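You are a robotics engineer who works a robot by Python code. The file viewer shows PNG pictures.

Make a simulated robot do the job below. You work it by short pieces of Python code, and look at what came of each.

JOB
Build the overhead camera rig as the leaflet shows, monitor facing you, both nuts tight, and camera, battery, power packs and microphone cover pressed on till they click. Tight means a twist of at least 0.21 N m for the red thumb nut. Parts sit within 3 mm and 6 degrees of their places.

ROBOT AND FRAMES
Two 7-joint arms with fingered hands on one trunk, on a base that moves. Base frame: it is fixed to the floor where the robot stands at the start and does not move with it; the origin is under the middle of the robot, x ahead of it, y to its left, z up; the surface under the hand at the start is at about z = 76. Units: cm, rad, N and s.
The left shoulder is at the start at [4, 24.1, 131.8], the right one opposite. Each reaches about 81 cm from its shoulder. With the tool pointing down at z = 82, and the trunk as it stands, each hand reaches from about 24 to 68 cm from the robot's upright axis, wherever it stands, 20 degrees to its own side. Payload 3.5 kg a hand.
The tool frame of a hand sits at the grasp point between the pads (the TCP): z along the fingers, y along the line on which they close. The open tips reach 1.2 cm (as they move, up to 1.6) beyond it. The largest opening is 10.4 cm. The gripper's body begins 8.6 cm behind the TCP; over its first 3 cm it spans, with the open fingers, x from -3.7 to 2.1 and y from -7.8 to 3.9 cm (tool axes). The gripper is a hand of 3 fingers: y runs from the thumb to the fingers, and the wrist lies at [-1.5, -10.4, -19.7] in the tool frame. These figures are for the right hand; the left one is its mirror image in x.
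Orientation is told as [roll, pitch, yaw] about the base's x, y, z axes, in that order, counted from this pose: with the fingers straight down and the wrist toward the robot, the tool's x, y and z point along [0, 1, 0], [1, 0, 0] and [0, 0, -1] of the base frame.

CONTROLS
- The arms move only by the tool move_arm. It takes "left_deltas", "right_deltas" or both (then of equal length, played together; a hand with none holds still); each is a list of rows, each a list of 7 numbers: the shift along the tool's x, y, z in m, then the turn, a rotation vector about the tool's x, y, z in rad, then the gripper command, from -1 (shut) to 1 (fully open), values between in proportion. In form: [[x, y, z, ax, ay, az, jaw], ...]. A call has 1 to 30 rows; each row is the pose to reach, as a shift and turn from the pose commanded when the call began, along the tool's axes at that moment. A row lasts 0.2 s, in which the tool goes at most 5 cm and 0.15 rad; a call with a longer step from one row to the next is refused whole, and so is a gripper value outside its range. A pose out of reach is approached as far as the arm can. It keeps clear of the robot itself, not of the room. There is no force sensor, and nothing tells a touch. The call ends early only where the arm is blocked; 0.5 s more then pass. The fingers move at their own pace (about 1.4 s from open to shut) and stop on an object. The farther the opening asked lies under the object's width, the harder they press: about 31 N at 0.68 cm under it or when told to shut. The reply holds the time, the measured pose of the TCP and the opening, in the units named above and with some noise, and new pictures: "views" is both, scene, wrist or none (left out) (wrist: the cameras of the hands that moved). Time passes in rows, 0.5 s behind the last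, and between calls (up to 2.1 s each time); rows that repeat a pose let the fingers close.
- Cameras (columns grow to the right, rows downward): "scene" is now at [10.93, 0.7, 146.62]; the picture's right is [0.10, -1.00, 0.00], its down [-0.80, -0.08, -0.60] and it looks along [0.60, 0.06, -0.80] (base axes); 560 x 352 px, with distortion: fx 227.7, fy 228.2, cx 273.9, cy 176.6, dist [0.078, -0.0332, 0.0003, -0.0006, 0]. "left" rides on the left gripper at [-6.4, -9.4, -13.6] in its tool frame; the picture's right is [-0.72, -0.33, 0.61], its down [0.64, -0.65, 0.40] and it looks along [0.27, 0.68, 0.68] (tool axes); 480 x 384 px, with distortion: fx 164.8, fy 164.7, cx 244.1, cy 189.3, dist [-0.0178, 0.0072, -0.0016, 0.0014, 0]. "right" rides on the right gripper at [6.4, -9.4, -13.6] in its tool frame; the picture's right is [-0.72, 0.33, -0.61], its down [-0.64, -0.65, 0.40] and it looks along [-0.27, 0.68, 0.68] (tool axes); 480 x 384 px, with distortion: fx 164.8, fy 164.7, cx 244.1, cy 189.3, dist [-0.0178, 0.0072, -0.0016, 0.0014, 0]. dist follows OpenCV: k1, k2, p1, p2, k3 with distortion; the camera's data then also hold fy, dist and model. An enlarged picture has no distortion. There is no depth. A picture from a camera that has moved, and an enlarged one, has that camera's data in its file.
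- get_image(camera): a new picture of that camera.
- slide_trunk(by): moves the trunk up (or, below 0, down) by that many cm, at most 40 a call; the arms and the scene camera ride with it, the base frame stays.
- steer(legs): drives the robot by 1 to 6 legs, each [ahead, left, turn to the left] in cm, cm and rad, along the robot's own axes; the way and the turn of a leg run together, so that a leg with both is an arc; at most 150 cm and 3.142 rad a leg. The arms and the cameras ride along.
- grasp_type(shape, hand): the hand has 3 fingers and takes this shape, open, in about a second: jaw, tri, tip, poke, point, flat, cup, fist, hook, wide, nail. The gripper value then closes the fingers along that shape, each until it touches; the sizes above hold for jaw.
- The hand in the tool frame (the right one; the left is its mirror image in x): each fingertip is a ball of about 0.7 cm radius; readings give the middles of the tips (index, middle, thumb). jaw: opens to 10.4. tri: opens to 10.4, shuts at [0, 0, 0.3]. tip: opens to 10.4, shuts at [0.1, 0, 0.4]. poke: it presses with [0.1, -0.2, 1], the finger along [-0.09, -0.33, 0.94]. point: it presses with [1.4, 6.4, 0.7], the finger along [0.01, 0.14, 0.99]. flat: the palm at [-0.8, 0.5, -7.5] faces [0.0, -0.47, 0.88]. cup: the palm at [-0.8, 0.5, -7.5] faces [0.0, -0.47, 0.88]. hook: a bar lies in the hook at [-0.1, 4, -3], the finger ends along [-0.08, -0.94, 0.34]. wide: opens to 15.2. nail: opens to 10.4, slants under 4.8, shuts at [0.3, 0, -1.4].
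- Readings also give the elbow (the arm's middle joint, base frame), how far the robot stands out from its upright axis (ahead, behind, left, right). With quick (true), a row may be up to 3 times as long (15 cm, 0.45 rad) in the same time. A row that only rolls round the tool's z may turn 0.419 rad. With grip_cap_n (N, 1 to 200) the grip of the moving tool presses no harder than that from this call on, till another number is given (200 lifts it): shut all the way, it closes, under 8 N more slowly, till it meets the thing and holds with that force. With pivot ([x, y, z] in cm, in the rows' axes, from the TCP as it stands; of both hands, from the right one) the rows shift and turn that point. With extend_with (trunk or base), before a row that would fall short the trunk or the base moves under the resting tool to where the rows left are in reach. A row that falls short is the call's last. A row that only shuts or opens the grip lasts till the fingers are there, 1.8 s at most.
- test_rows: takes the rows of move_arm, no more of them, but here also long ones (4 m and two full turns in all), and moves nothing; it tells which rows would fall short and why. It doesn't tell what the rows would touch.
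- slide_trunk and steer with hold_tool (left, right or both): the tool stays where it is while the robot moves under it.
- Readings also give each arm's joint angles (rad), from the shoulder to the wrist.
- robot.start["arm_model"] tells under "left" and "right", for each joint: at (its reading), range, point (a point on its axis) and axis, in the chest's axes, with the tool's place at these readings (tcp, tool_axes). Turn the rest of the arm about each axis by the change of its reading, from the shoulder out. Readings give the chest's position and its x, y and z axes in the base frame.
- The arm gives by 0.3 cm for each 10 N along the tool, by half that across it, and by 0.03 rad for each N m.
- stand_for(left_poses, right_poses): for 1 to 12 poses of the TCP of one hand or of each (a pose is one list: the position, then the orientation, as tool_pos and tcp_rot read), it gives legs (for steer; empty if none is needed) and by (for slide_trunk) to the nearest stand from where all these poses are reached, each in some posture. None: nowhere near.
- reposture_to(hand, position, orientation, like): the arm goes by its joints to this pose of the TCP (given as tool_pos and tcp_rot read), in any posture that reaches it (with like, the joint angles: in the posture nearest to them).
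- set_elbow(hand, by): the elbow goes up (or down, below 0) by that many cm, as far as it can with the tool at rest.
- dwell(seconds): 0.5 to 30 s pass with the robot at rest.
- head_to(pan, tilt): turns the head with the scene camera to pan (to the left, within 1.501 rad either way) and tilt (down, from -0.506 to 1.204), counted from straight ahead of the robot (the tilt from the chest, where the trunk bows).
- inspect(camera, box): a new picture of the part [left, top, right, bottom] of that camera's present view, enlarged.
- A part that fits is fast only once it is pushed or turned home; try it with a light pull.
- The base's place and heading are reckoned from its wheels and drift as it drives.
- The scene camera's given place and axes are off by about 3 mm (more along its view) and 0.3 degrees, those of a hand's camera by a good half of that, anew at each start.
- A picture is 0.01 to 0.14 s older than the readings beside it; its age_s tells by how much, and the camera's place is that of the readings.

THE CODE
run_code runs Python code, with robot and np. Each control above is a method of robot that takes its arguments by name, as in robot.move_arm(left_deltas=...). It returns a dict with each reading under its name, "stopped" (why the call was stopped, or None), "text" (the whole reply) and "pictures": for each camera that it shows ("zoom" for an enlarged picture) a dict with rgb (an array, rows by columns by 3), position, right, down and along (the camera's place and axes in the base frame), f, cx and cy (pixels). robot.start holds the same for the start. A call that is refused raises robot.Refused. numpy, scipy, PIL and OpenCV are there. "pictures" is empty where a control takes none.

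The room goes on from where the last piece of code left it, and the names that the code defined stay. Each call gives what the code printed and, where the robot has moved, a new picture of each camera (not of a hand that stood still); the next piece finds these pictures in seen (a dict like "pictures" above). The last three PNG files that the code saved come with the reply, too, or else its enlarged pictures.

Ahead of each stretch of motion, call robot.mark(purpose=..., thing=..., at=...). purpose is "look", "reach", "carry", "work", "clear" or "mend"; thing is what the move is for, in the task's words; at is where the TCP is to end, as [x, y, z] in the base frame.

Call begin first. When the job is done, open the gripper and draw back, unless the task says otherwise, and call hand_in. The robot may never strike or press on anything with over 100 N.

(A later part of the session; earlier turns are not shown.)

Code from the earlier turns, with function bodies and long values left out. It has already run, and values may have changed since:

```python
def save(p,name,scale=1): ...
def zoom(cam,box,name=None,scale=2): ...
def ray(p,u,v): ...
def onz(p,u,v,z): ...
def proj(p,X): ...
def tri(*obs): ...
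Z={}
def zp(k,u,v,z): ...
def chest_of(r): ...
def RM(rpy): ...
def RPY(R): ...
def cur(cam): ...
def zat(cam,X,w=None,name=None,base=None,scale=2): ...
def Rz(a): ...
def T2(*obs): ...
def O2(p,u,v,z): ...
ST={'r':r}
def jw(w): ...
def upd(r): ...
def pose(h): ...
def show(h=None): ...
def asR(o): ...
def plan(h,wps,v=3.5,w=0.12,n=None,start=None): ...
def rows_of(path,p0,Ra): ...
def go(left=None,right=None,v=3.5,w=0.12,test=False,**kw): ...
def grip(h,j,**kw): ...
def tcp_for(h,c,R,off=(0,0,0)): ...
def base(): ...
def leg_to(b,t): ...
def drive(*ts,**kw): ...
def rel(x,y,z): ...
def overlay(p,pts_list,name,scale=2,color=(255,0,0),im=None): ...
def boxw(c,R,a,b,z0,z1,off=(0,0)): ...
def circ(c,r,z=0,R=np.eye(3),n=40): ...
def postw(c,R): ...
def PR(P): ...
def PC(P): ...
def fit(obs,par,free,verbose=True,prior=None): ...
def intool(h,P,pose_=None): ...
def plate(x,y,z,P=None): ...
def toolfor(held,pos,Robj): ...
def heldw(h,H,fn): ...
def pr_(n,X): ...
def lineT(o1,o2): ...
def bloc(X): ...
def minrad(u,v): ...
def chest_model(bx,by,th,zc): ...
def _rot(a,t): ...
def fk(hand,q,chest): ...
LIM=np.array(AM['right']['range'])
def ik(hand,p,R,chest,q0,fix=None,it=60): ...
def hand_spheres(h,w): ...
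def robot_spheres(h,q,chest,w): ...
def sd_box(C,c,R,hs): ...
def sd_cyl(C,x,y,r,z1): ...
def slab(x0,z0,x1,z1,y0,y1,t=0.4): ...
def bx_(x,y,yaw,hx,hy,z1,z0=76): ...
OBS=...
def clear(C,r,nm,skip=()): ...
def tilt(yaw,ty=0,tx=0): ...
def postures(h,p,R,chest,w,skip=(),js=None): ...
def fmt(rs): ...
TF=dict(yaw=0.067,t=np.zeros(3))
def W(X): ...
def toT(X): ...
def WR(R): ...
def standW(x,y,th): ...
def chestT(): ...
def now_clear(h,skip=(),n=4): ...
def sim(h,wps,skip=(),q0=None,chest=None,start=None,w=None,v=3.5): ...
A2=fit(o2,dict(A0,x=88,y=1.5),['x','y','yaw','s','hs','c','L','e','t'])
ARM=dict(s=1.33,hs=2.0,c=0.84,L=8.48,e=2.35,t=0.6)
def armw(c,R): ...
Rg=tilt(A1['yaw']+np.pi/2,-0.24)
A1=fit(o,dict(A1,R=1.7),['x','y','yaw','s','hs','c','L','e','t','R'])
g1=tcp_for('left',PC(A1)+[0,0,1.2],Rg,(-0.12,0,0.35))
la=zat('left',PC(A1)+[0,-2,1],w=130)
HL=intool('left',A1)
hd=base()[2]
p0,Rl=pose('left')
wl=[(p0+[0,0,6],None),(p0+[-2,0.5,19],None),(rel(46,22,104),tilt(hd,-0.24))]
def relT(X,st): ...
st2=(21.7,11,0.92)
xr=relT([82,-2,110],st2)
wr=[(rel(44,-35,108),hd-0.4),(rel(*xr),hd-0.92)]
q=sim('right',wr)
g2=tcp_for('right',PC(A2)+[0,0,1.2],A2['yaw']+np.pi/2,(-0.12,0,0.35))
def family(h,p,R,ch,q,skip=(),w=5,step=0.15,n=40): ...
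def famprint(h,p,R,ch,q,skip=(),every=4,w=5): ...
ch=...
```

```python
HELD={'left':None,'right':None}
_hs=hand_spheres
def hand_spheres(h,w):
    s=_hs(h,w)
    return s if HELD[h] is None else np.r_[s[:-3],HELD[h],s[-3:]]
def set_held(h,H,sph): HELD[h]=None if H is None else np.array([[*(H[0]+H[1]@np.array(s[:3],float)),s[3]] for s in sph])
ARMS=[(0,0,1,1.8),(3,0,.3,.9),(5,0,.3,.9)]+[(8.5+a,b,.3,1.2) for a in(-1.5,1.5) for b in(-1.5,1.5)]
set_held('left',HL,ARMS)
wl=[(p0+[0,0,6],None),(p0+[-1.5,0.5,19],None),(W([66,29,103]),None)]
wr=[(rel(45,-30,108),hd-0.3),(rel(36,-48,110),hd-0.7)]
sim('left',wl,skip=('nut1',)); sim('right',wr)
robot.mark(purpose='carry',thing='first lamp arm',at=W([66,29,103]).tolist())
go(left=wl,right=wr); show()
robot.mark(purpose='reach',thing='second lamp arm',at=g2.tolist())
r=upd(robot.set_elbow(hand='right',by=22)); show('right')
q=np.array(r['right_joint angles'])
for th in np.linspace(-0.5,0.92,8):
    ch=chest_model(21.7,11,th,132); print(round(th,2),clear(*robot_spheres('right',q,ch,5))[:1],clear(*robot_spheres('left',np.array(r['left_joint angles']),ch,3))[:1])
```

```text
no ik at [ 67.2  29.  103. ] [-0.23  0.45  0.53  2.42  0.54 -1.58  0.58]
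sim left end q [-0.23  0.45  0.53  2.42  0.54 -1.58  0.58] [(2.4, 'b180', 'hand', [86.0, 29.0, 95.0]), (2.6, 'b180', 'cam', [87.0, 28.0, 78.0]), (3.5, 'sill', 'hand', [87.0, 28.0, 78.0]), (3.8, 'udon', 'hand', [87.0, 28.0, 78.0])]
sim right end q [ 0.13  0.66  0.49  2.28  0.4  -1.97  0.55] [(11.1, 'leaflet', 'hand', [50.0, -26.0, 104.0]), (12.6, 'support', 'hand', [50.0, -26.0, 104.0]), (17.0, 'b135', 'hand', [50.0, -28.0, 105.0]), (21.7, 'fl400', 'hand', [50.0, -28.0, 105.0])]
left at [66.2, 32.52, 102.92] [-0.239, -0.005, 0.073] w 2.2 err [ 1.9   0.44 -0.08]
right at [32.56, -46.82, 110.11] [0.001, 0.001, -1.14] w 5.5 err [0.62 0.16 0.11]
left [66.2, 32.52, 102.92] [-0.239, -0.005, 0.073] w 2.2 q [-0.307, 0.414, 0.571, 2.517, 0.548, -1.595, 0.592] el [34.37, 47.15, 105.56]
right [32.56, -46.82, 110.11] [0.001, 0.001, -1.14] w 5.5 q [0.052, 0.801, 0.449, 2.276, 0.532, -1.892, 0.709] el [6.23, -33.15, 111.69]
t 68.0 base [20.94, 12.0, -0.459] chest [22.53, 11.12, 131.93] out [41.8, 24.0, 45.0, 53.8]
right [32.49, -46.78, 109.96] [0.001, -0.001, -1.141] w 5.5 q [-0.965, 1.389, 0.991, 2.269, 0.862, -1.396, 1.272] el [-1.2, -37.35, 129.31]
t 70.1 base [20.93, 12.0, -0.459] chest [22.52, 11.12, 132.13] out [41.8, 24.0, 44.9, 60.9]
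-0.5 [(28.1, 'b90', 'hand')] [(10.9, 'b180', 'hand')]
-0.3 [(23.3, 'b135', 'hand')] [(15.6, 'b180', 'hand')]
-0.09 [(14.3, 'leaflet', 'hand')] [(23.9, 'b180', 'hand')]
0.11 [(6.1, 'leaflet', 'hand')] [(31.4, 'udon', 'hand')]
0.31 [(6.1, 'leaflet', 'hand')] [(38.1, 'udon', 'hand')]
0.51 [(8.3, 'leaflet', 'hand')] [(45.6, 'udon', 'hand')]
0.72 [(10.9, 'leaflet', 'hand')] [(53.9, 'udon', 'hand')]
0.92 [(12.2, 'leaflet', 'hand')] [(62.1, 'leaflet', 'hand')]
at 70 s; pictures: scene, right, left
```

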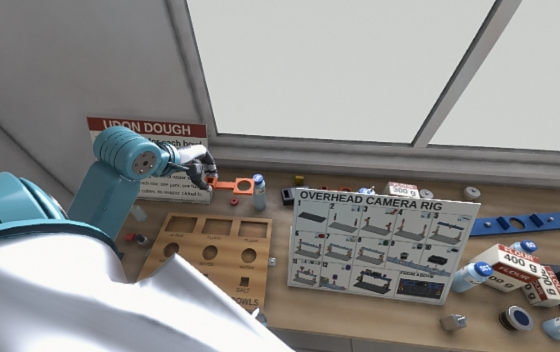

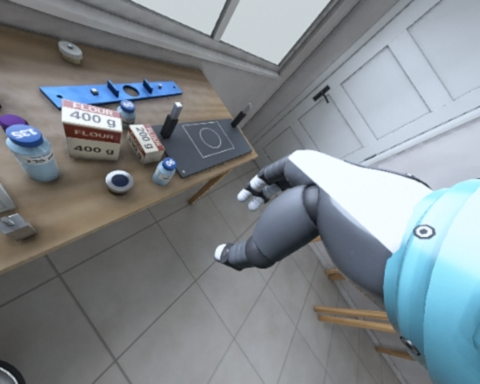

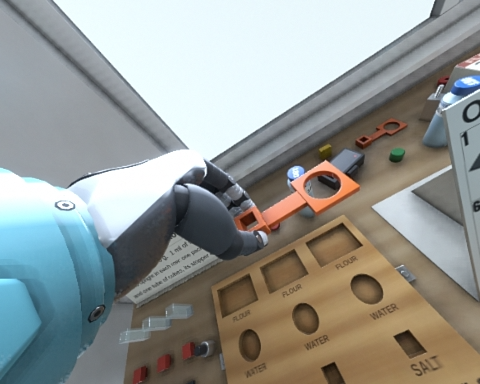

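```python
Z['t']=zoom('left',[340,90,480,202],'z1.png'); t_=Z['t']
Z['u']=zoom('left',[365,150,480,290],'z2.png')
ch=chest_model(21.7,11,0.92,132); hov=[86,-4,110]
F=family('right',hov,tilt(0),ch,[0.5,1.8,-1,2.1,0.8,-.9,1.8])
for qq in F[::3]:
    print(qq.round(2),fk('right',qq,ch)[2][3].round(0),end=' ')
    sim('right',[(g2+[-0.5,0,15],A2['yaw']+np.pi/2),(g2,None)],q0=qq,chest=ch,start=(W(hov),WR(0)),w=4.8,skip=('sill','cam','b150','pack2','window','wall','batt','up2','support','fl300'))
```

```text
[ 2.86  2.38 -2.16  2.14  0.6  -1.77  0.54] [ 58. -18. 112.] no ik at [87.8 -4.6 87.5] [ 2.72  2.55 -2.49  1.8   0.39 -1.13  0.61]
sim right end q [ 2.72  2.55 -2.49  1.8   0.39 -1.13  0.61] [(1.9, 'leaflet', 'fore', [88.0, -5.0, 91.0]), (7.6, 'leaflet', 'elbow', [86.0, -4.0, 107.0]), (17.5, 'b180', 'cam', [88.0, -5.0, 91.0]), (21.6, 'b180', 'hand', [87.0, -5.0, 97.0])]
[ 2.55  2.25 -2.09  2.14  0.75 -1.61  0.74] [ 57. -23. 117.] no ik at [87.8 -4.6 87.5] [ 2.62  2.44 -2.54  1.8   0.43 -1.07  0.75]
sim right end q [ 2.62  2.44 -2.54  1.8   0.43 -1.07  0.75] [(3.1, 'leaflet', 'fore', [88.0, -5.0, 91.0]), (11.5, 'leaflet', 'elbow', [86.0, -4.0, 107.0]), (17.5, 'b180', 'cam', [88.0, -5.0, 91.0]), (21.6, 'b180', 'hand', [87.0, -5.0, 97.0])]
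[ 2.22  2.16 -1.96  2.14  0.85 -1.44  0.9 ] [ 57. -26. 123.] no ik at [87.6 -4.6 90.7] [ 2.31  2.17 -2.51  1.88  0.54 -1.    1.07]
sim right end q [ 2.31  2.17 -2.51  1.88  0.54 -1.    1.07] [(8.3, 'leaflet', 'wrist', [87.0, -5.0, 94.0]), (10.8, 'leaflet', 'cam', [87.0, -5.0, 97.0]), (13.8, 'leaflet', 'hand', [87.0, -4.0, 104.0]), (19.7, 'b180', 'cam', [87.0, -5.0, 94.0])]
[ 1.88  2.1  -1.79  2.14  0.92 -1.28  1.04] [ 58. -27. 128.] sim right end q [ 1.16  1.22 -2.5   1.34 -0.09 -0.53  2.81] [(3.9, 'leaflet', 'wrist', [88.0, -5.0, 84.0]), (4.4, 'leaflet', 'fore', [88.0, -5.0, 78.0]), (12.8, 'b180', 'cam', [88.0, -5.0, 79.0]), (13.0, 'leaflet', 'cam', [87.0, -4.0, 100.0])]
[ 1.52  2.08 -1.59  2.14  0.97 -1.13  1.15] [ 58. -27. 133.] sim right end q [ 1.16  1.22 -2.5   1.34 -0.09 -0.53  2.81] [(3.9, 'leaflet', 'wrist', [88.0, -5.0, 84.0]), (4.4, 'leaflet', 'fore', [88.0, -5.0, 78.0]), (12.8, 'b180', 'cam', [88.0, -5.0, 79.0]), (13.0, 'leaflet', 'cam', [87.0, -4.0, 100.0])]
[ 1.17  2.09 -1.39  2.14  0.99 -0.98  1.27] [ 58. -26. 138.] sim right end q [ 0.93  1.29 -2.15  1.34 -0.04 -0.52  2.6 ] [(3.9, 'leaflet', 'wrist', [88.0, -5.0, 84.0]), (4.1, 'leaflet', 'fore', [88.0, -5.0, 78.0]), (12.8, 'b180', 'cam', [88.0, -5.0, 79.0]), (13.0, 'leaflet', 'cam', [87.0, -4.0, 100.0])]
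[ 0.82  2.14 -1.21  2.14  1.   -0.81  1.41] [ 59. -24. 143.] sim right end q [ 0.7   1.31 -1.83  1.34  0.   -0.52  2.45] [(3.8, 'leaflet', 'wrist', [88.0, -5.0, 84.0]), (3.9, 'leaflet', 'fore', [88.0, -5.0, 78.0]), (12.8, 'b180', 'cam', [88.0, -5.0, 79.0]), (13.0, 'leaflet', 'cam', [87.0, -4.0, 100.0])]
[ 0.5   2.23 -1.08  2.14  0.96 -0.63  1.6 ] [ 60. -21. 147.] sim right end q [ 0.48  1.32 -1.54  1.34  0.04 -0.52  2.33] [(3.6, 'leaflet', 'fore', [88.0, -5.0, 78.0]), (3.8, 'leaflet', 'wrist', [88.0, -5.0, 84.0]), (10.8, 'leaflet', 'cam', [87.0, -5.0, 97.0]), (12.8, 'b180', 'cam', [88.0, -5.0, 79.0])]
[ 0.23  2.33 -1.    2.14  0.84 -0.46  1.85] [ 61. -16. 151.] sim right end q [ 0.28  1.31 -1.28  1.34  0.07 -0.53  2.22] [(3.3, 'leaflet', 'fore', [88.0, -5.0, 78.0]), (3.8, 'leaflet', 'wrist', [88.0, -5.0, 84.0]), (10.7, 'leaflet', 'cam', [87.0, -5.0, 97.0]), (12.8, 'b180', 'cam', [88.0, -5.0, 79.0])]
[ 0.05  2.42 -0.97  2.14  0.63 -0.35  2.17] [ 61. -12. 153.] sim right end q [ 0.07  1.29 -0.99  1.34  0.1  -0.53  2.09] [(2.8, 'leaflet', 'fore', [88.0, -5.0, 78.0]), (3.7, 'leaflet', 'wrist', [88.0, -5.0, 84.0]), (10.7, 'leaflet', 'cam', [87.0, -5.0, 97.0]), (12.8, 'b180', 'cam', [88.0, -5.0, 79.0])]
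[-0.07  2.48 -0.96  2.14  0.37 -0.29  2.5 ] [ 62. -10. 154.] sim right end q [-0.18  1.21 -0.61  1.34  0.16 -0.55  1.86] [(1.9, 'leaflet', 'fore', [88.0, -5.0, 78.0]), (3.6, 'leaflet', 'wrist', [88.0, -5.0, 84.0]), (10.7, 'leaflet', 'cam', [87.0, -5.0, 97.0]), (12.8, 'b180', 'cam', [88.0, -5.0, 79.0])]
[-0.16  2.53 -0.97  2.14  0.09 -0.27  2.84] [ 62.  -7. 154.] no ik at [87.9 -4.6 84.2] [-0.84  1.78 -0.3   1.7   0.09 -0.57  2.51]
sim right end q [-0.84  1.78 -0.3   1.7   0.09 -0.57  2.51] [(5.0, 'leaflet', 'wrist', [88.0, -5.0, 87.0]), (8.9, 'leaflet', 'cam', [87.0, -5.0, 94.0]), (13.8, 'leaflet', 'hand', [87.0, -4.0, 104.0]), (15.6, 'b180', 'cam', [88.0, -5.0, 87.0])]
at 70 s; pictures: z1.png, z2.png
```

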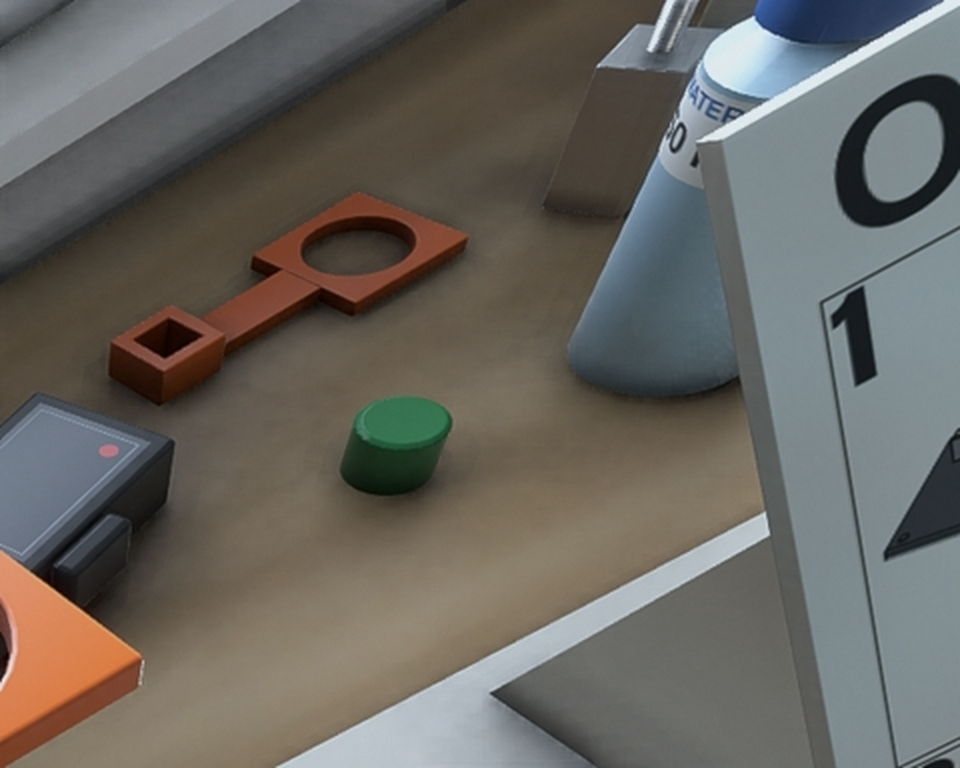

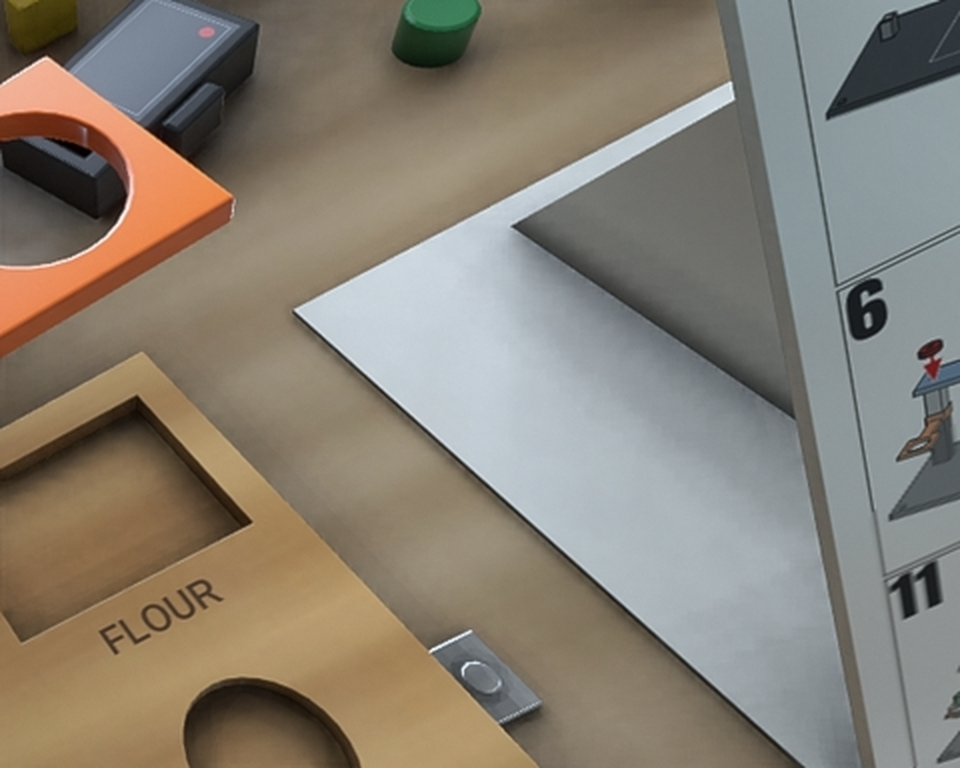

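```python
print('leaf TL',toT(T2((t_,720,140),(r_0:=Z['r'],247,280))[0]),toT(T2((t_,699,143),(r_0,248,275))[0]),'pack2',toT(O2(t_,388,470,76.2)),toT(O2(t_,404,422,78.8)),'b150',toT(O2(t_,660,352,76.2)),'support',toT(O2(t_,491,693,76.5)),'stand',toT(O2(Z['u'],293,312,76.5)))
print('arm2',O2(t_,161,404,76.2),PC(A2)+Rz(A2['yaw'])@[-1.35,-1.35,0])
xr=relT([86,-4,110],(21.7,11,0.92)); hd=base()[2]
r=upd(robot.reposture_to(hand='right',position=rel(*xr).tolist(),orientation=[0,0,hd-0.92],like=[0.9,2.12,-1.25,2.14,1.0,-0.85,1.38])); show('right')
q=np.array(r['right_joint angles'])
for th in np.linspace(-0.5,0.92,8):
    ch=chest_model(21.7,11,th,132); print(round(th,2),clear(*robot_spheres('right',q,ch,5))[:2])
```

```text
leaf TL [ 67.775   8.087 102.692] [ 68.01    8.057 102.558] pack2 [79.338 -5.588 76.2  ] [79.29  -5.464 78.8  ] b150 [ 78.073 -14.408  76.2  ] support [70.894 -0.403 76.5  ] stand [72.052  7.914 76.5  ]
arm2 [87.309  1.266 76.2  ] [87.099  1.168 76.2  ]
right [18.54, -54.05, 110.07] [0.003, -0.003, -1.377] w 5.5 q [-1.065, 1.005, 1.265, 2.15, 0.89, -1.381, 0.956] el [-8.63, -30.15, 124.83]
t 74.0 base [20.93, 12.0, -0.459] chest [22.54, 11.13, 131.59] out [36.0, 24.0, 45.1, 66.9]
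-0.5 [(37.1, 'b90', 'hand'), (44.3, 'fl200', 'hand')]
-0.3 [(27.9, 'b90', 'hand'), (33.7, 'fl400', 'hand')]
-0.09 [(24.0, 'b90', 'hand'), (24.2, 'fl400', 'hand')]
0.11 [(17.6, 'leaflet', 'hand'), (20.5, 'fl400', 'hand')]
0.31 [(7.9, 'leaflet', 'hand'), (20.0, 'support', 'hand')]
0.51 [(7.7, 'leaflet', 'hand'), (20.0, 'support', 'hand')]
0.72 [(12.1, 'leaflet', 'hand'), (13.8, 'window', 'hand')]
0.92 [(9.5, 'window', 'hand'), (15.7, 'leaflet', 'hand')]
at 74 s; pictures: scene, right
```

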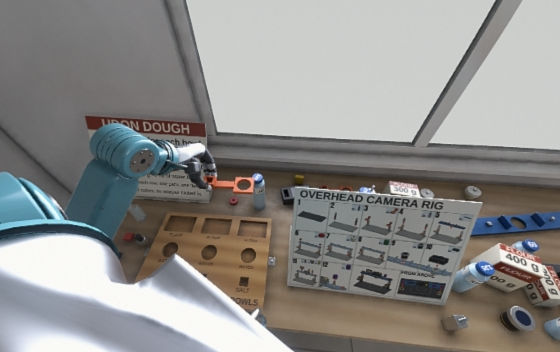

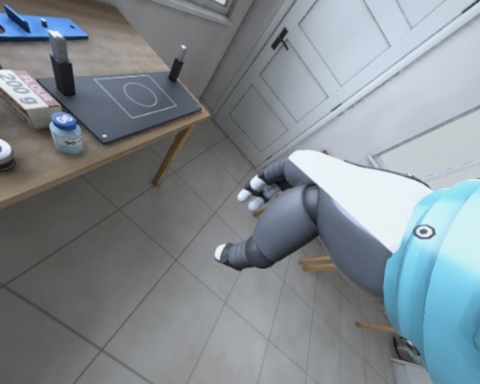

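```python
OBS.update(leaflet=slab(52.4,76.5,67.8,102.7,-34.3,8.1),pack2=('cyl',79.3,-5.5,1.4,79),b150=('cyl',78.2,-14.1,2.1,90.7))
ch=chest_model(21.7,11,0.92,131.6)
SK=('sill','cam','b150','pack2','window','wall','batt','up2','support','fl300','b180')
for z in(100,95,91):
    qz=sim('right',[(W([88,-4.7,z]),WR(0))],q0=q,chest=ch,start=(W(hov),WR(0)),w=4.8,skip=SK,v=1)
    famprint('right',[88,-4.7,z],tilt(0),ch,qz,skip=SK,every=5)
```

```text
sim right end q [-1.05  1.04  0.92  1.97  0.71 -1.08  1.06] [(13.2, 'leaflet', 'cam', [88.0, -5.0, 100.0]), (14.2, 'leaflet', 'hand', [87.0, -5.0, 103.0]), (31.5, 'b135', 'elbow', [88.0, -5.0, 102.0]), (32.7, 'pack1', 'hand', [88.0, -5.0, 100.0])]
   q [ 2.25  0.56  2.27  1.97 -0.63 -0.62 -2.34] elbow [ 70.   5. 144.] [(13.2, 'leaflet', 'cam'), (32.7, 'pack1', 'hand')]
   q [ 1.88  0.32  2.12  1.97 -0.73 -0.9  -1.84] elbow [ 69.  14. 137.] [(13.2, 'leaflet', 'cam'), (32.7, 'pack1', 'hand')]
   q [ 1.46  0.13  1.88  1.97 -0.65 -1.22 -1.42] elbow [ 66.  19. 126.] [(13.2, 'leaflet', 'cam'), (32.7, 'pack1', 'hand')]
   q [ 1.02  0.06  1.58  1.97 -0.46 -1.47 -1.  ] elbow [ 62.  16. 114.] [(7.9, 'leaflet', 'fore'), (32.7, 'pack1', 'hand')]
   q [ 0.59  0.11  1.3   1.97 -0.19 -1.62 -0.57] elbow [ 58.   8. 106.] [(2.3, 'leaflet', 'fore'), (32.7, 'pack1', 'hand')]
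   q [ 0.19  0.28  1.05  1.97  0.11 -1.64 -0.1 ] elbow [ 55.  -3. 104.] [(1.6, 'leaflet', 'fore'), (32.7, 'pack1', 'hand')]
   q [-0.21  0.54  0.88  1.97  0.4  -1.52  0.35] elbow [ 54. -15. 107.] [(3.9, 'leaflet', 'fore'), (24.3, 'b135', 'elbow')]
   q [-0.64  0.83  0.83  1.97  0.62 -1.28  0.78] elbow [ 56. -23. 116.] [(9.3, 'leaflet', 'fore'), (25.2, 'b135', 'elbow')]
sim right end q [-1.    1.07  0.72  1.89  0.6  -0.95  1.17] [(9.3, 'leaflet', 'wrist', [88.0, -5.0, 95.0]), (11.3, 'leaflet', 'cam', [88.0, -5.0, 98.0]), (13.6, 'leaflet', 'hand', [87.0, -4.0, 102.0]), (29.9, 'pack1', 'hand', [88.0, -5.0, 95.0])]
   q [ 2.1   0.65  2.4   1.89 -0.5  -0.65 -2.45] elbow [ 72.   4. 140.] [(9.8, 'leaflet', 'cam'), (29.9, 'pack1', 'hand')]
   q [ 1.77  0.38  2.25  1.89 -0.6  -0.88 -1.93] elbow [ 70.  13. 134.] [(9.3, 'leaflet', 'wrist'), (29.9, 'pack1', 'hand')]
   q [ 1.38  0.15  1.99  1.89 -0.54 -1.14 -1.46] elbow [ 66.  18. 123.] [(9.1, 'leaflet', 'wrist'), (29.9, 'pack1', 'hand')]
   q [ 0.96  0.03  1.67  1.89 -0.37 -1.35 -1.01] elbow [ 60.  16. 113.] [(5.0, 'leaflet', 'fore'), (29.9, 'pack1', 'hand')]
   q [ 0.53  0.06  1.35  1.89 -0.14 -1.47 -0.57] elbow [ 55.   8. 105.] [(0.9, 'leaflet', 'fore'), (29.9, 'pack1', 'hand')]
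   q [ 0.13  0.22  1.05  1.89  0.12 -1.47 -0.1 ] elbow [ 52.  -3. 103.] [(0.5, 'leaflet', 'fore'), (29.9, 'pack1', 'hand')]
   q [-0.25  0.48  0.82  1.89  0.36 -1.36  0.37] elbow [ 52. -15. 106.] [(2.4, 'leaflet', 'fore'), (24.1, 'b135', 'elbow')]
   q [-0.63  0.81  0.69  1.89  0.54 -1.14  0.82] elbow [ 55. -23. 115.] [(6.9, 'leaflet', 'fore'), (24.7, 'b135', 'elbow')]
   q [-1.1   1.12  0.76  1.89  0.6  -0.91  1.24] elbow [ 60. -25. 125.] [(9.2, 'leaflet', 'wrist'), (29.9, 'pack1', 'hand')]
sim right end q [-0.91  1.09  0.53  1.8   0.51 -0.86  1.25] [(6.2, 'leaflet', 'wrist', [88.0, -5.0, 91.0]), (10.8, 'leaflet', 'cam', [87.0, -4.0, 97.0]), (13.4, 'leaflet', 'hand', [87.0, -4.0, 102.0]), (28.0, 'pack1', 'hand', [88.0, -5.0, 91.0])]
   q [ 1.96  0.71  2.53  1.8  -0.42 -0.67 -2.51] elbow [ 73.   4. 136.] [(7.0, 'leaflet', 'wrist'), (28.0, 'pack1', 'hand')]
   q [ 1.66  0.41  2.34  1.8  -0.51 -0.86 -1.97] elbow [ 71.  12. 130.] [(6.3, 'leaflet', 'wrist'), (28.0, 'pack1', 'hand')]
   q [ 1.31  0.16  2.07  1.8  -0.45 -1.08 -1.48] elbow [ 66.  17. 121.] [(6.1, 'leaflet', 'wrist'), (28.0, 'pack1', 'hand')]
   q [ 0.9   0.02  1.73  1.8  -0.3  -1.25 -1.02] elbow [ 59.  15. 111.] [(2.6, 'leaflet', 'fore'), (28.0, 'pack1', 'hand')]
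   q [ 0.49  0.03  1.37  1.8  -0.1  -1.34 -0.56] elbow [ 54.   8. 104.] [(-0.7, 'leaflet', 'fore'), (28.0, 'pack1', 'hand')]
   q [ 0.09  0.18  1.04  1.8   0.13 -1.33 -0.1 ] elbow [ 51.  -3. 102.] [(-1.2, 'leaflet', 'fore'), (28.0, 'pack1', 'hand')]
   q [-0.27  0.46  0.77  1.8   0.34 -1.22  0.38] elbow [ 51. -15. 106.] [(0.4, 'leaflet', 'fore'), (24.2, 'b135', 'elbow')]
   q [-0.61  0.8   0.58  1.8   0.48 -1.03  0.86] elbow [ 55. -23. 114.] [(4.4, 'leaflet', 'fore'), (24.4, 'b135', 'elbow')]
   q [-1.    1.15  0.55  1.8   0.5  -0.82  1.34] elbow [ 61. -24. 124.] [(6.2, 'leaflet', 'wrist'), (28.0, 'pack1', 'hand')]
at 74 s; pictures: none, as the robot has not moved
```

```python
for z in(87,84,78):
    qz=sim('right',[(W([88,-4.7,z]),WR(0))],q0=q,chest=ch,start=(W(hov),WR(0)),w=4.8,skip=SK,v=1)
    F=family('right',[88,-4.7,z],tilt(0),ch,qz); print(F[0].round(2),F[-1].round(2),fk('right',F[-1],ch)[2][3],fk('right',F[0],ch)[2][3])
r=drive(standW(21.7,11,0.92))
r=upd(robot.head_to(pan=-0.9,tilt=0.85)); show(); now_clear('right'); print('base T',toT([*base()[:2],0]))
ra=zat('right',PC(A2)+[0,-3,1],w=110); overlay(ra,armw(PC(A2),A2['yaw']),'z1.png');
```

```text
sim right end q [-0.76  1.09  0.33  1.69  0.42 -0.78  1.31] [(4.0, 'leaflet', 'wrist', [88.0, -5.0, 87.0]), (10.5, 'leaflet', 'cam', [87.0, -4.0, 97.0]), (13.3, 'leaflet', 'hand', [87.0, -4.0, 102.0]), (26.6, 'pack1', 'hand', [88.0, -5.0, 87.0])]
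[-1.11  1.42  0.33  1.69  0.33 -0.65  1.84] [ 1.67  0.57  2.54  1.69 -0.42 -0.76 -2.23] [ 72.127   8.22  130.078] [ 65.538 -20.548 127.524]
sim right end q [-0.63  1.05  0.18  1.6   0.37 -0.74  1.32] [(2.7, 'leaflet', 'fore', [88.0, -5.0, 84.0]), (3.6, 'leaflet', 'wrist', [88.0, -5.0, 86.0]), (10.3, 'leaflet', 'cam', [87.0, -4.0, 97.0]), (13.2, 'leaflet', 'hand', [87.0, -4.0, 102.0])]
[ 1.49  1.49 -2.54  1.6   0.13 -0.57  2.31] [ 1.48  0.48  2.52  1.6  -0.38 -0.8  -2.06] [ 70.791  10.249 125.321] [ 69.142 -15.826 128.619]
sim right end q [-0.4   0.93 -0.01  1.37  0.27 -0.63  1.28] [(-1.8, 'leaflet', 'fore', [88.0, -5.0, 78.0]), (3.1, 'leaflet', 'wrist', [88.0, -5.0, 85.0]), (9.7, 'leaflet', 'cam', [87.0, -4.0, 96.0]), (13.0, 'leaflet', 'hand', [87.0, -4.0, 101.0])]
[ 1.17  1.26 -2.46  1.37 -0.08 -0.53  2.75] [ 1.19  0.38  2.5   1.37 -0.27 -0.77 -1.86] [ 67.751  10.659 117.785] [ 70.933 -10.443 124.58 ]
left [6.59, 58.94, 102.98] [-0.241, -0.002, 1.513] w 2.02 q [-0.298, 0.419, 0.574, 2.513, 0.557, -1.602, 0.592] el [-12.09, 29.42, 105.21]
right [86.22, 0.4, 110.05] [-0.001, -0.004, 0.065] w 5.5 q [-1.066, 1.005, 1.265, 2.152, 0.89, -1.382, 0.956] el [59.17, -23.84, 124.47]
t 77.9 base [21.34, 11.27, 0.985] chest [22.28, 12.88, 131.62] out [36.1, 24.0, 45.2, 66.8]
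left [6.62, 58.98, 102.96] [-0.238, -0.002, 1.512] w 2.02 q [-0.298, 0.419, 0.574, 2.513, 0.557, -1.602, 0.592] el [-12.09, 29.42, 105.21]
right [86.26, 0.45, 110.04] [0.0, -0.004, 0.065] w 5.5 q [-1.066, 1.005, 1.265, 2.152, 0.89, -1.382, 0.956] el [59.17, -23.84, 124.47]
t 79.9 base [21.34, 11.27, 0.985] chest [22.32, 12.93, 131.61] out [36.1, 24.0, 45.2, 66.8]
right clear [(9.4, 'window', 'hand'), (15.1, 'leaflet', 'hand'), (20.1, 'b150', 'hand'), (23.3, 'sill', 'hand')] q [-1.066, 1.005, 1.265, 2.152, 0.89, -1.382, 0.956]
base T [21.747 11.116  0.   ]
at 80 s; pictures: scene, right, left, z1.png
```

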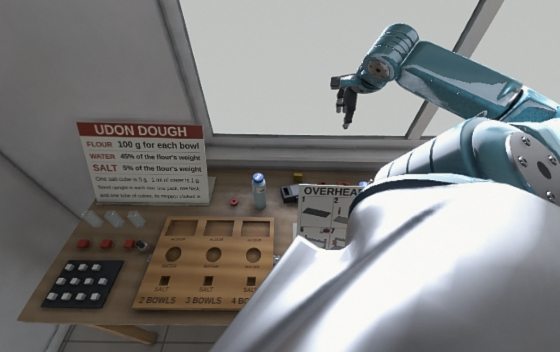

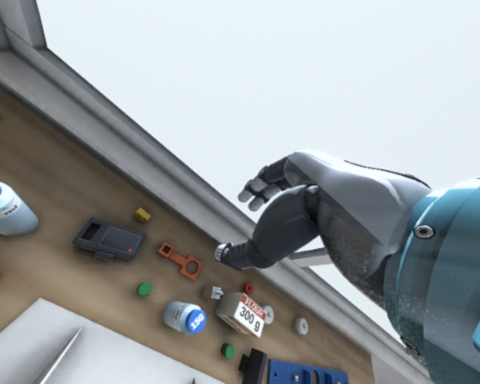

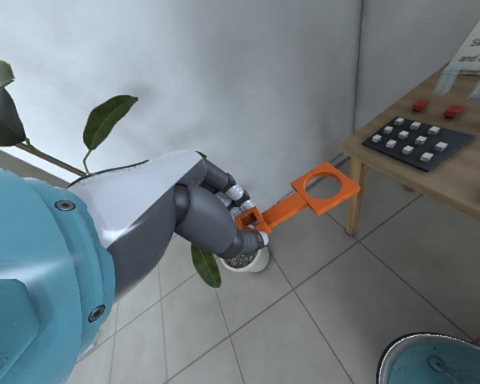

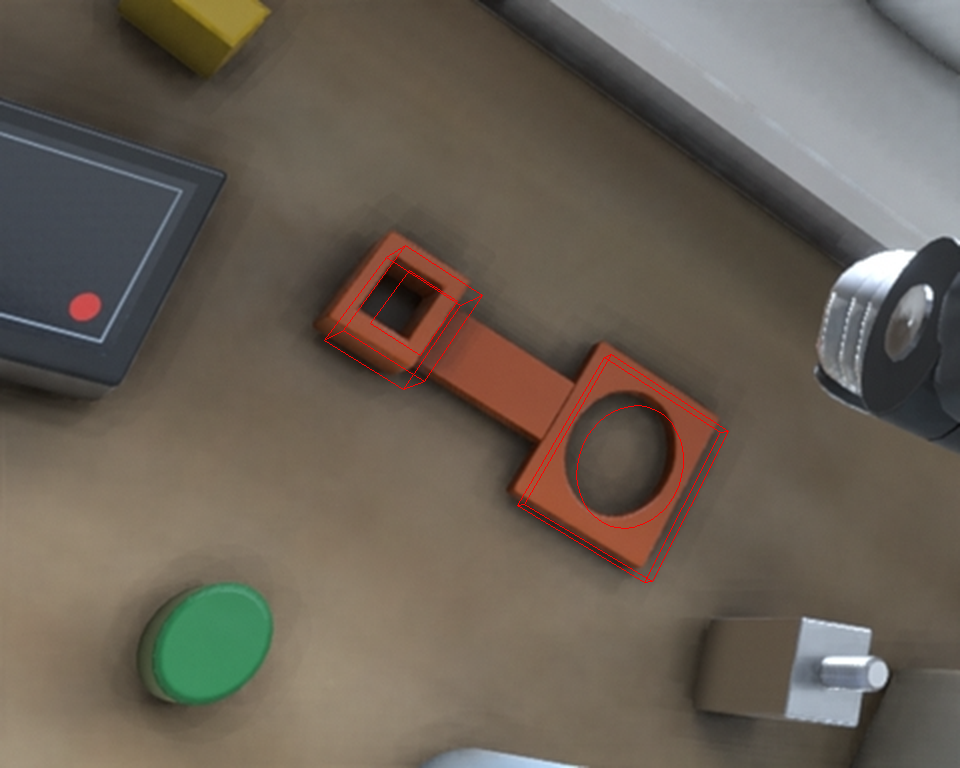

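```python
print(ST['r']['left_fingertips'])
Z['v']=zoom('right',[65,195,165,275],'z1.png')
Z['w']=zoom('right',[190,270,332,384],'z2.png')
R7=cur('right')
o=[(ra,'-s,s,hs',393,231),(ra,'s,s,hs',471,283),(ra,'s,-s,hs',412,371),(ra,'-s,-s,hs',334,321),(ra,'-s,-s,0',313,326),(ra,'L-e,e,t',602,341),(ra,'L+e,e,t',720,419),(ra,'L+e,-e,t',644,568),(ra,'L-e,-e,t',515,489),(ra,'-c,c,hs',397,258),(ra,'c,c,hs',444,290),(ra,'c,-c,hs',408,341),(ra,'-c,-c,hs',361,309)]
A2n=fit(o,dict(A2,**ARM),['x','y','yaw']); fit(o,dict(A2,**ARM),['x','y','z','yaw'])
TF['t']=TF['t']+np.r_[(PC(A2n)-PC(A2))[:2],0]; A2=A2n
print(toT(PC(A2)),'pack2',toT(O2(ra,213,641,78.8)),'up2 tip',toT(O2(ra,876,672,85.2)),'up2 top',[toT(O2(ra,u,v,83)).round(1) for u,v in((803,618),(871,628),(858,726),(786,716))],'b150',toT(onz(R7,197,320,90.5)))
```

```text
[[-0.63, 1.63, 0.47], [1.11, 1.52, 0.37], [-0.08, -2.21, 0.26]]
{'x': 88.624, 'y': 0.403, 'z': 76.2, 'yaw': -1.499, 's': 1.35, 'hs': 2.0, 'c': 0.84, 'L': 8.49, 'e': 2.37, 't': 0.6, 'R': 1.8} sd {'x': 0.008, 'y': 0.008, 'yaw': 0.002} 
 res cm [[0.03, 0.06], [0.01, -0.01], [0.04, -0.08], [-0.08, -0.09], [0.01, 0.06], [-0.01, 0.02], [-0.03, -0.05], [-0.03, -0.01], [-0.02, 0.04], [0.01, 0.0], [0.06, -0.03], [0.05, 0.03], [-0.05, 0.05]]
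{'x': 88.601, 'y': 0.418, 'z': 76.284, 'yaw': -1.499, 's': 1.35, 'hs': 2.0, 'c': 0.84, 'L': 8.49, 'e': 2.37, 't': 0.6, 'R': 1.8} sd {'x': 0.024, 'y': 0.018, 'z': 0.087, 'yaw': 0.002} 
 res cm [[0.02, 0.06], [0.01, -0.01], [0.04, -0.08], [-0.08, -0.09], [0.0, 0.06], [0.0, 0.02], [-0.01, -0.04], [-0.01, 0.0], [-0.02, 0.05], [0.01, -0.0], [0.06, -0.03], [0.04, 0.03], [-0.06, 0.05]]
[88.029 -4.719 76.2  ] pack2 [79.276 -5.685 78.8  ] up2 tip [ 84.739 -19.726  85.2  ] up2 top [array([ 85.4, -18.2,  83. ]), array([ 86.1, -20.3,  83. ]), array([ 83.9, -21.1,  83. ]), array([ 83.2, -18.9,  83. ])] b150 [ 78.067 -14.115  90.5  ]
at 80 s; pictures: z1.png, z2.png
```

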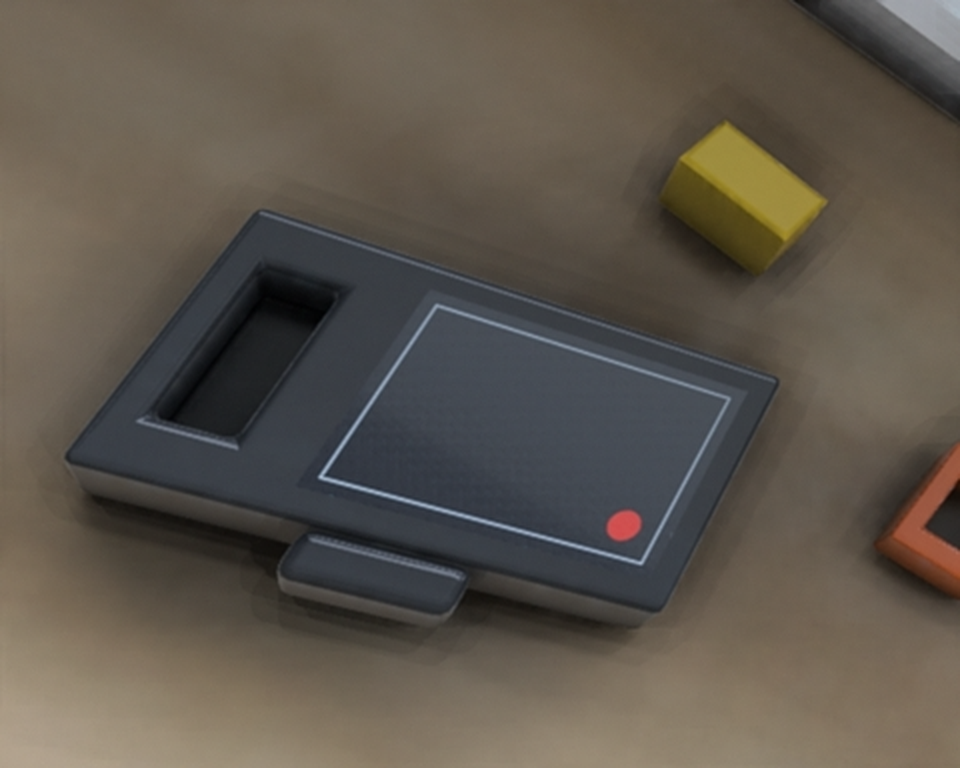

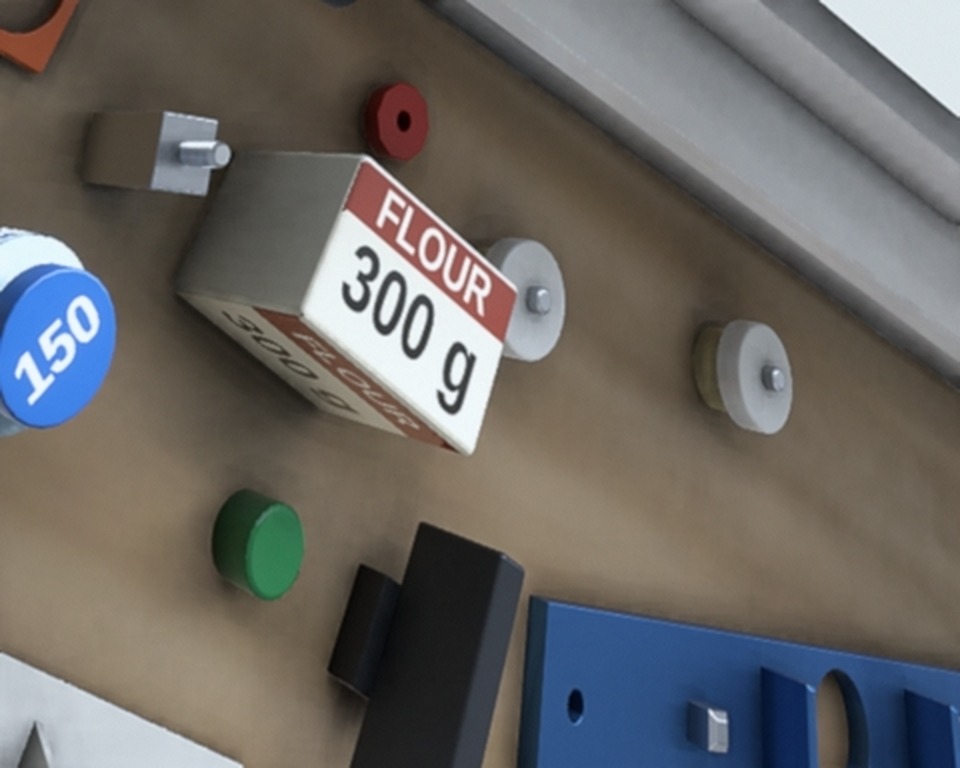

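```python
OBS.update(up2=bx_(84.7,-19.6,0.3,1.2,1.2,85.5))
Rg2=asR(A2['yaw']+np.pi/2)
g2=tcp_for('right',PC(A2)+[0,0,1.25],Rg2,(-0.12,-0.25,0.35)); print(g2)
go(right=[(g2+[-0.3,0,18],Rg2,jw(4.6)),(g2+[0,0,6.8],Rg2)],v=3); now_clear('right'); show('right')
```

```text
[88.864  0.54  77.8  ]
right at [88.81, 0.46, 84.69] [-0.001, 0.001, 0.072] w 4.59 err [-0.05 -0.08  0.09]
right clear [(1.0, 'leaflet', 'fore'), (2.1, 'sill', 'hand'), (5.4, 'cam', 'hand'), (5.6, 'wall', 'hand')] q [-0.534, 0.862, 0.335, 1.607, 0.394, -0.834, 1.005]
right [88.81, 0.46, 84.69] [-0.001, 0.001, 0.072] w 4.59 q [-0.534, 0.862, 0.335, 1.607, 0.394, -0.834, 1.005] el [58.52, -18.47, 114.19]
t 82.5 base [21.34, 11.27, 0.985] chest [22.31, 12.92, 131.58] out [36.1, 24.0, 45.2, 68.7]
at 83 s; pictures: scene, right
```

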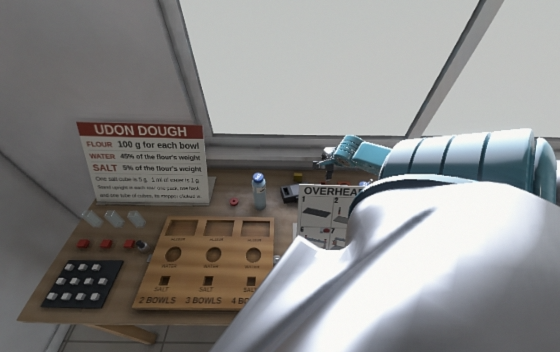

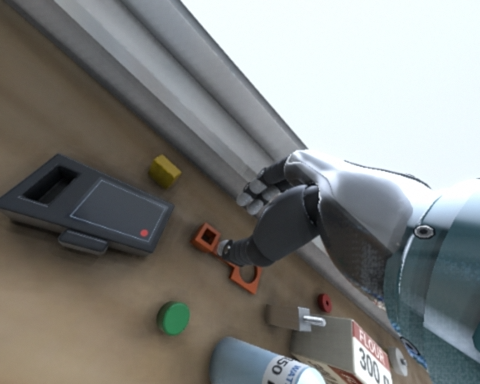

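```python
r=upd(robot.set_elbow(hand='right',by=14)); show('right'); now_clear('right')
ra=zat('right',PC(A2)+[0,-2,1],w=110); overlay(ra,armw(PC(A2),A2['yaw']),'z1.png')
sim('right',[(g2,Rg2)],w=4.6,v=1);
```

```text
right [88.82, 0.45, 84.72] [-0.001, 0.001, 0.072] w 4.59 q [0.08, 1.529, -1.018, 1.606, 0.215, -0.585, 2.101] el [68.92, -14.03, 127.87]
t 85.1 base [21.34, 11.28, 0.985] chest [22.31, 12.93, 131.63] out [36.1, 24.0, 45.2, 68.7]
right clear [(2.1, 'sill', 'hand'), (4.0, 'leaflet', 'wrist'), (5.4, 'cam', 'hand'), (5.6, 'wall', 'hand')] q [0.08, 1.529, -1.018, 1.606, 0.215, -0.585, 2.101]
sim right end q [ 0.1   1.3  -1.02  1.35  0.12 -0.53  2.07] [(1.7, 'sill', 'hand', [88.0, -5.0, 83.0]), (2.6, 'cam', 'hand', [88.0, -5.0, 78.0]), (2.8, 'leaflet', 'fore', [88.0, -5.0, 78.0]), (2.9, 'pack2', 'hand', [88.0, -5.0, 78.0])]
at 85 s; pictures: scene, z1.png
```

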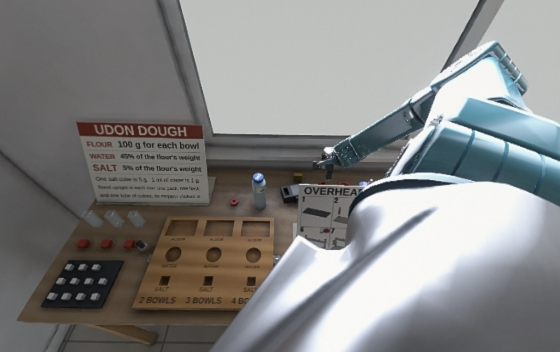

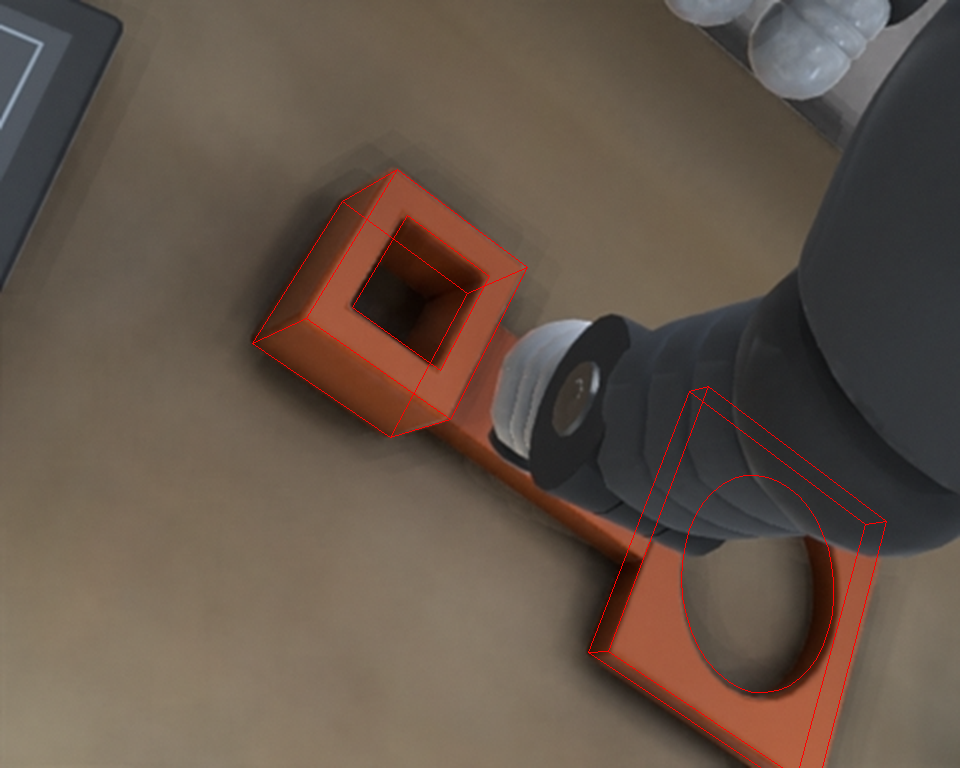

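```python
go(right=[(g2,Rg2)],v=2.5); now_clear('right')
grip('right',-1,grip_cap_n=14); now_clear('right')
ra=zat('right',PC(A2)+[0,-1,1],w=130); overlay(ra,armw(PC(A2),A2['yaw']),'z1.png'); HR=intool('right',A2); set_held('right',HR,ARMS)
```

```text
right at [88.92, 0.69, 77.63] [-0.001, 0.003, 0.074] w 4.59 err [ 0.06  0.15 -0.17]
right clear [(2.2, 'sill', 'hand'), (2.4, 'cam', 'hand'), (2.7, 'leaflet', 'fore'), (2.8, 'pack2', 'hand')] q [0.091, 1.288, -1.002, 1.342, 0.124, -0.527, 2.058]
right grip 2.4 [88.75, 0.6, 77.55] [-0.001, 0.001, 0.072] [[0.56, 1.68, 0.36], [-1.14, 1.83, 0.33], [-0.02, -1.97, 0.39]]
right clear [(2.3, 'sill', 'hand'), (2.5, 'cam', 'hand'), (2.7, 'leaflet', 'fore'), (3.1, 'pack2', 'hand')] q [0.091, 1.286, -1.002, 1.339, 0.122, -0.527, 2.058]
right in tool: origin [-0.19 -0.14  1.35] rot vs upright [ 0.001  0.001 -1.571]
at 88 s; pictures: scene, right, z1.png
```

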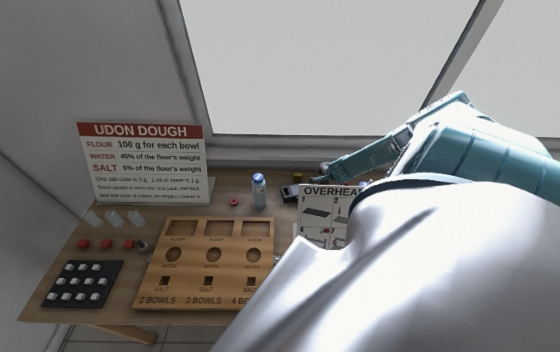

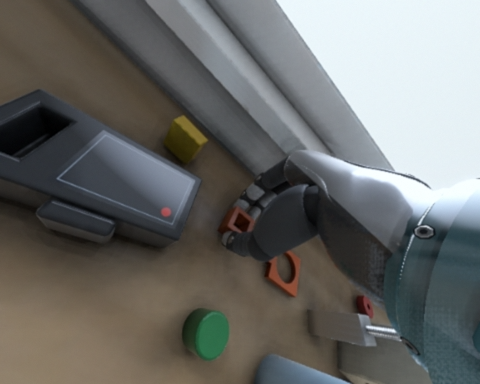

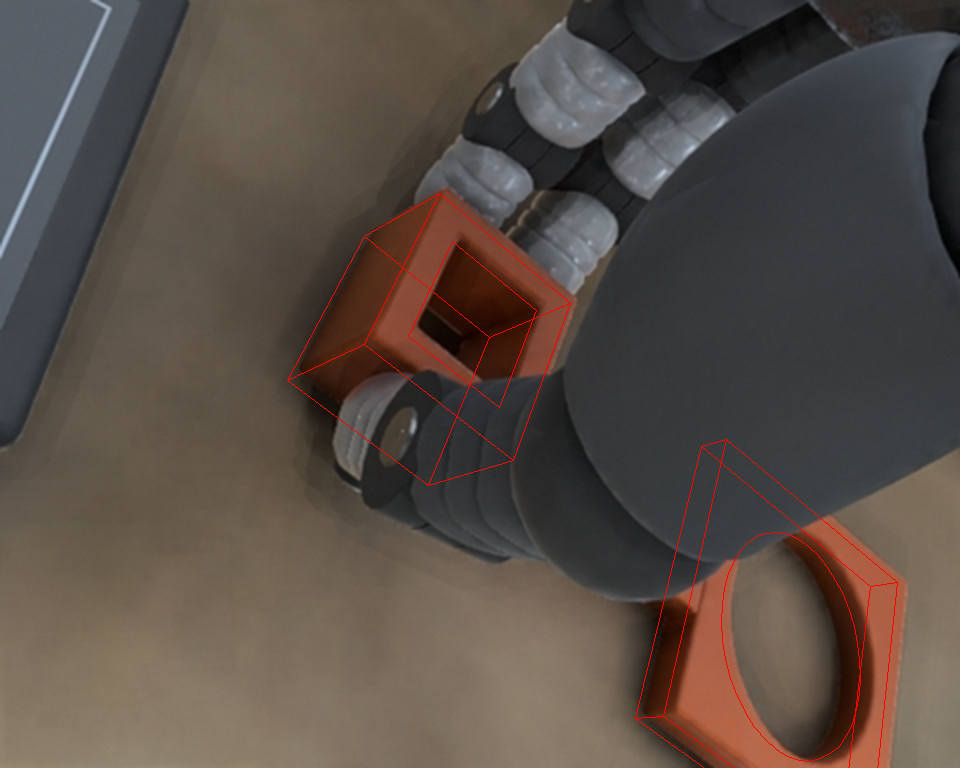

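```python
p0,_=pose('right')
wr=[(p0+[-0.3,0,8],None),(p0+[-3,0,22],None),(p0+[-5,0,32],None)]
q=sim('right',wr,v=1.5); print(fk('right',q,chestT())[2][3])
stP=(17,-87.4,0.0); chP=chest_model(*stP,131.6)
tR=toolfor(HR,[61.7,-105.9,93],np.pi); tL=toolfor(HL,[61.7,-68.9,93],np.pi); print(tR[0],RPY(tR[1]),tL[0],RPY(tL[1]))
t,Rt,_,_=fk('right',q,chP); print('right after drive',t,RPY(Rt))
def simT(h,wps,q0,ch,**k):
    t,Rt,_,_=fk(h,q0,ch); qq=sim(h,[(W(p),WR(R)) for p,R in wps],q0=q0,chest=ch,start=(W(t),WR(Rt)),**k); print('   elbow',fk(h,qq,ch)[2][3].round(0)); return qq
simT('right',[(tR[0]+[-3,-8,8],tR[1]),tR],q,chP,w=3,skip=('postR',))
ql=np.array(ST['r']['left_joint angles']); t,Rt,_,_=fk('left',ql,chP); print('left after drive',t,RPY(Rt))
simT('left',[(tL[0]+[-3,2,8],tL[1]),tL],ql,chP,w=3,skip=('postL',))
for s in np.linspace(0,1,9):
    st=np.array([21.7,11,0.92])*(1-s)+np.array(stP)*s; ch=chest_model(*st,131.6); print(st.round(1),clear(*robot_spheres('right',q,ch,3))[:1],clear(*robot_spheres('left',ql,ch,3))[:1])
```

```text
sim right end q [ 0.12  2.43 -1.01  2.25  0.56 -0.41  2.21] [(2.3, 'sill', 'hand', [88.0, -5.0, 78.0]), (2.3, 'up2', 'hand', [88.0, -5.0, 78.0]), (2.8, 'cam', 'hand', [88.0, -5.0, 78.0]), (2.8, 'leaflet', 'fore', [88.0, -5.0, 78.0])]
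[ 60.101 -13.776 152.906]
[  61.888 -106.04    94.35 ] [-0.001  0.001 -1.57 ] [ 61.58  -68.982  94.39 ] [-0.239 -0.004 -1.56 ]
right after drive [  42.554 -145.413  109.534] [-0.     0.    -0.913]
no ik at [  58.6 -114.8  102.7] [-1.08  2.55  0.72  2.03  1.44 -1.5   2.82]
sim right end q [-1.08  2.55  0.72  2.03  1.44 -1.5   2.82] [(35.0, 'window', 'cam', [58.0, -117.0, 104.0]), (39.5, 'sill', 'hand', [58.0, -117.0, 104.0]), (42.9, 'wall', 'hand', [58.0, -117.0, 104.0]), (43.3, 'postL', 'cam', [58.0, -117.0, 104.0])]
   elbow [  45. -127.  141.]
left after drive [ 48.736 -48.821 102.906] [-0.24  -0.002  0.528]
no ik at [ 48.7 -49.1 102.9] [-0.3   0.42  0.57  2.51  0.56 -1.6   0.59]
sim left end q [-0.3   0.42  0.57  2.51  0.56 -1.6   0.59] []
   elbow [ 14. -50. 105.]
[21.7 11.   0.9] [(12.7, 'window', 'hand')] [(62.1, 'leaflet', 'hand')]
[21.1 -1.3  0.8] [(10.2, 'leaflet', 'hand')] [(50.2, 'leaflet', 'hand')]
[ 20.5 -13.6   0.7] [(11.3, 'leaflet', 'hand')] [(38.8, 'leaflet', 'hand')]
[ 19.9 -25.9   0.6] [(16.7, 'postL', 'hand')] [(28.9, 'leaflet', 'hand')]
[ 19.4 -38.2   0.5] [(18.7, 'postL', 'hand')] [(22.2, 'leaflet', 'hand')]
[ 18.8 -50.5   0.3] [(16.1, 'postR', 'hand')] [(18.2, 'support', 'hand')]
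[ 18.2 -62.8   0.2] [(17.7, 'postR', 'hand')] [(14.9, 'support', 'hand')]
[ 17.6 -75.1   0.1] [(29.2, 'postR', 'hand')] [(12.2, 'b135', 'hand')]
[ 17.  -87.4   0. ] [(43.7, 'postR', 'cam')] [(12.6, 'fl400', 'hand')]
at 88 s; pictures: none, as the robot has not moved
```

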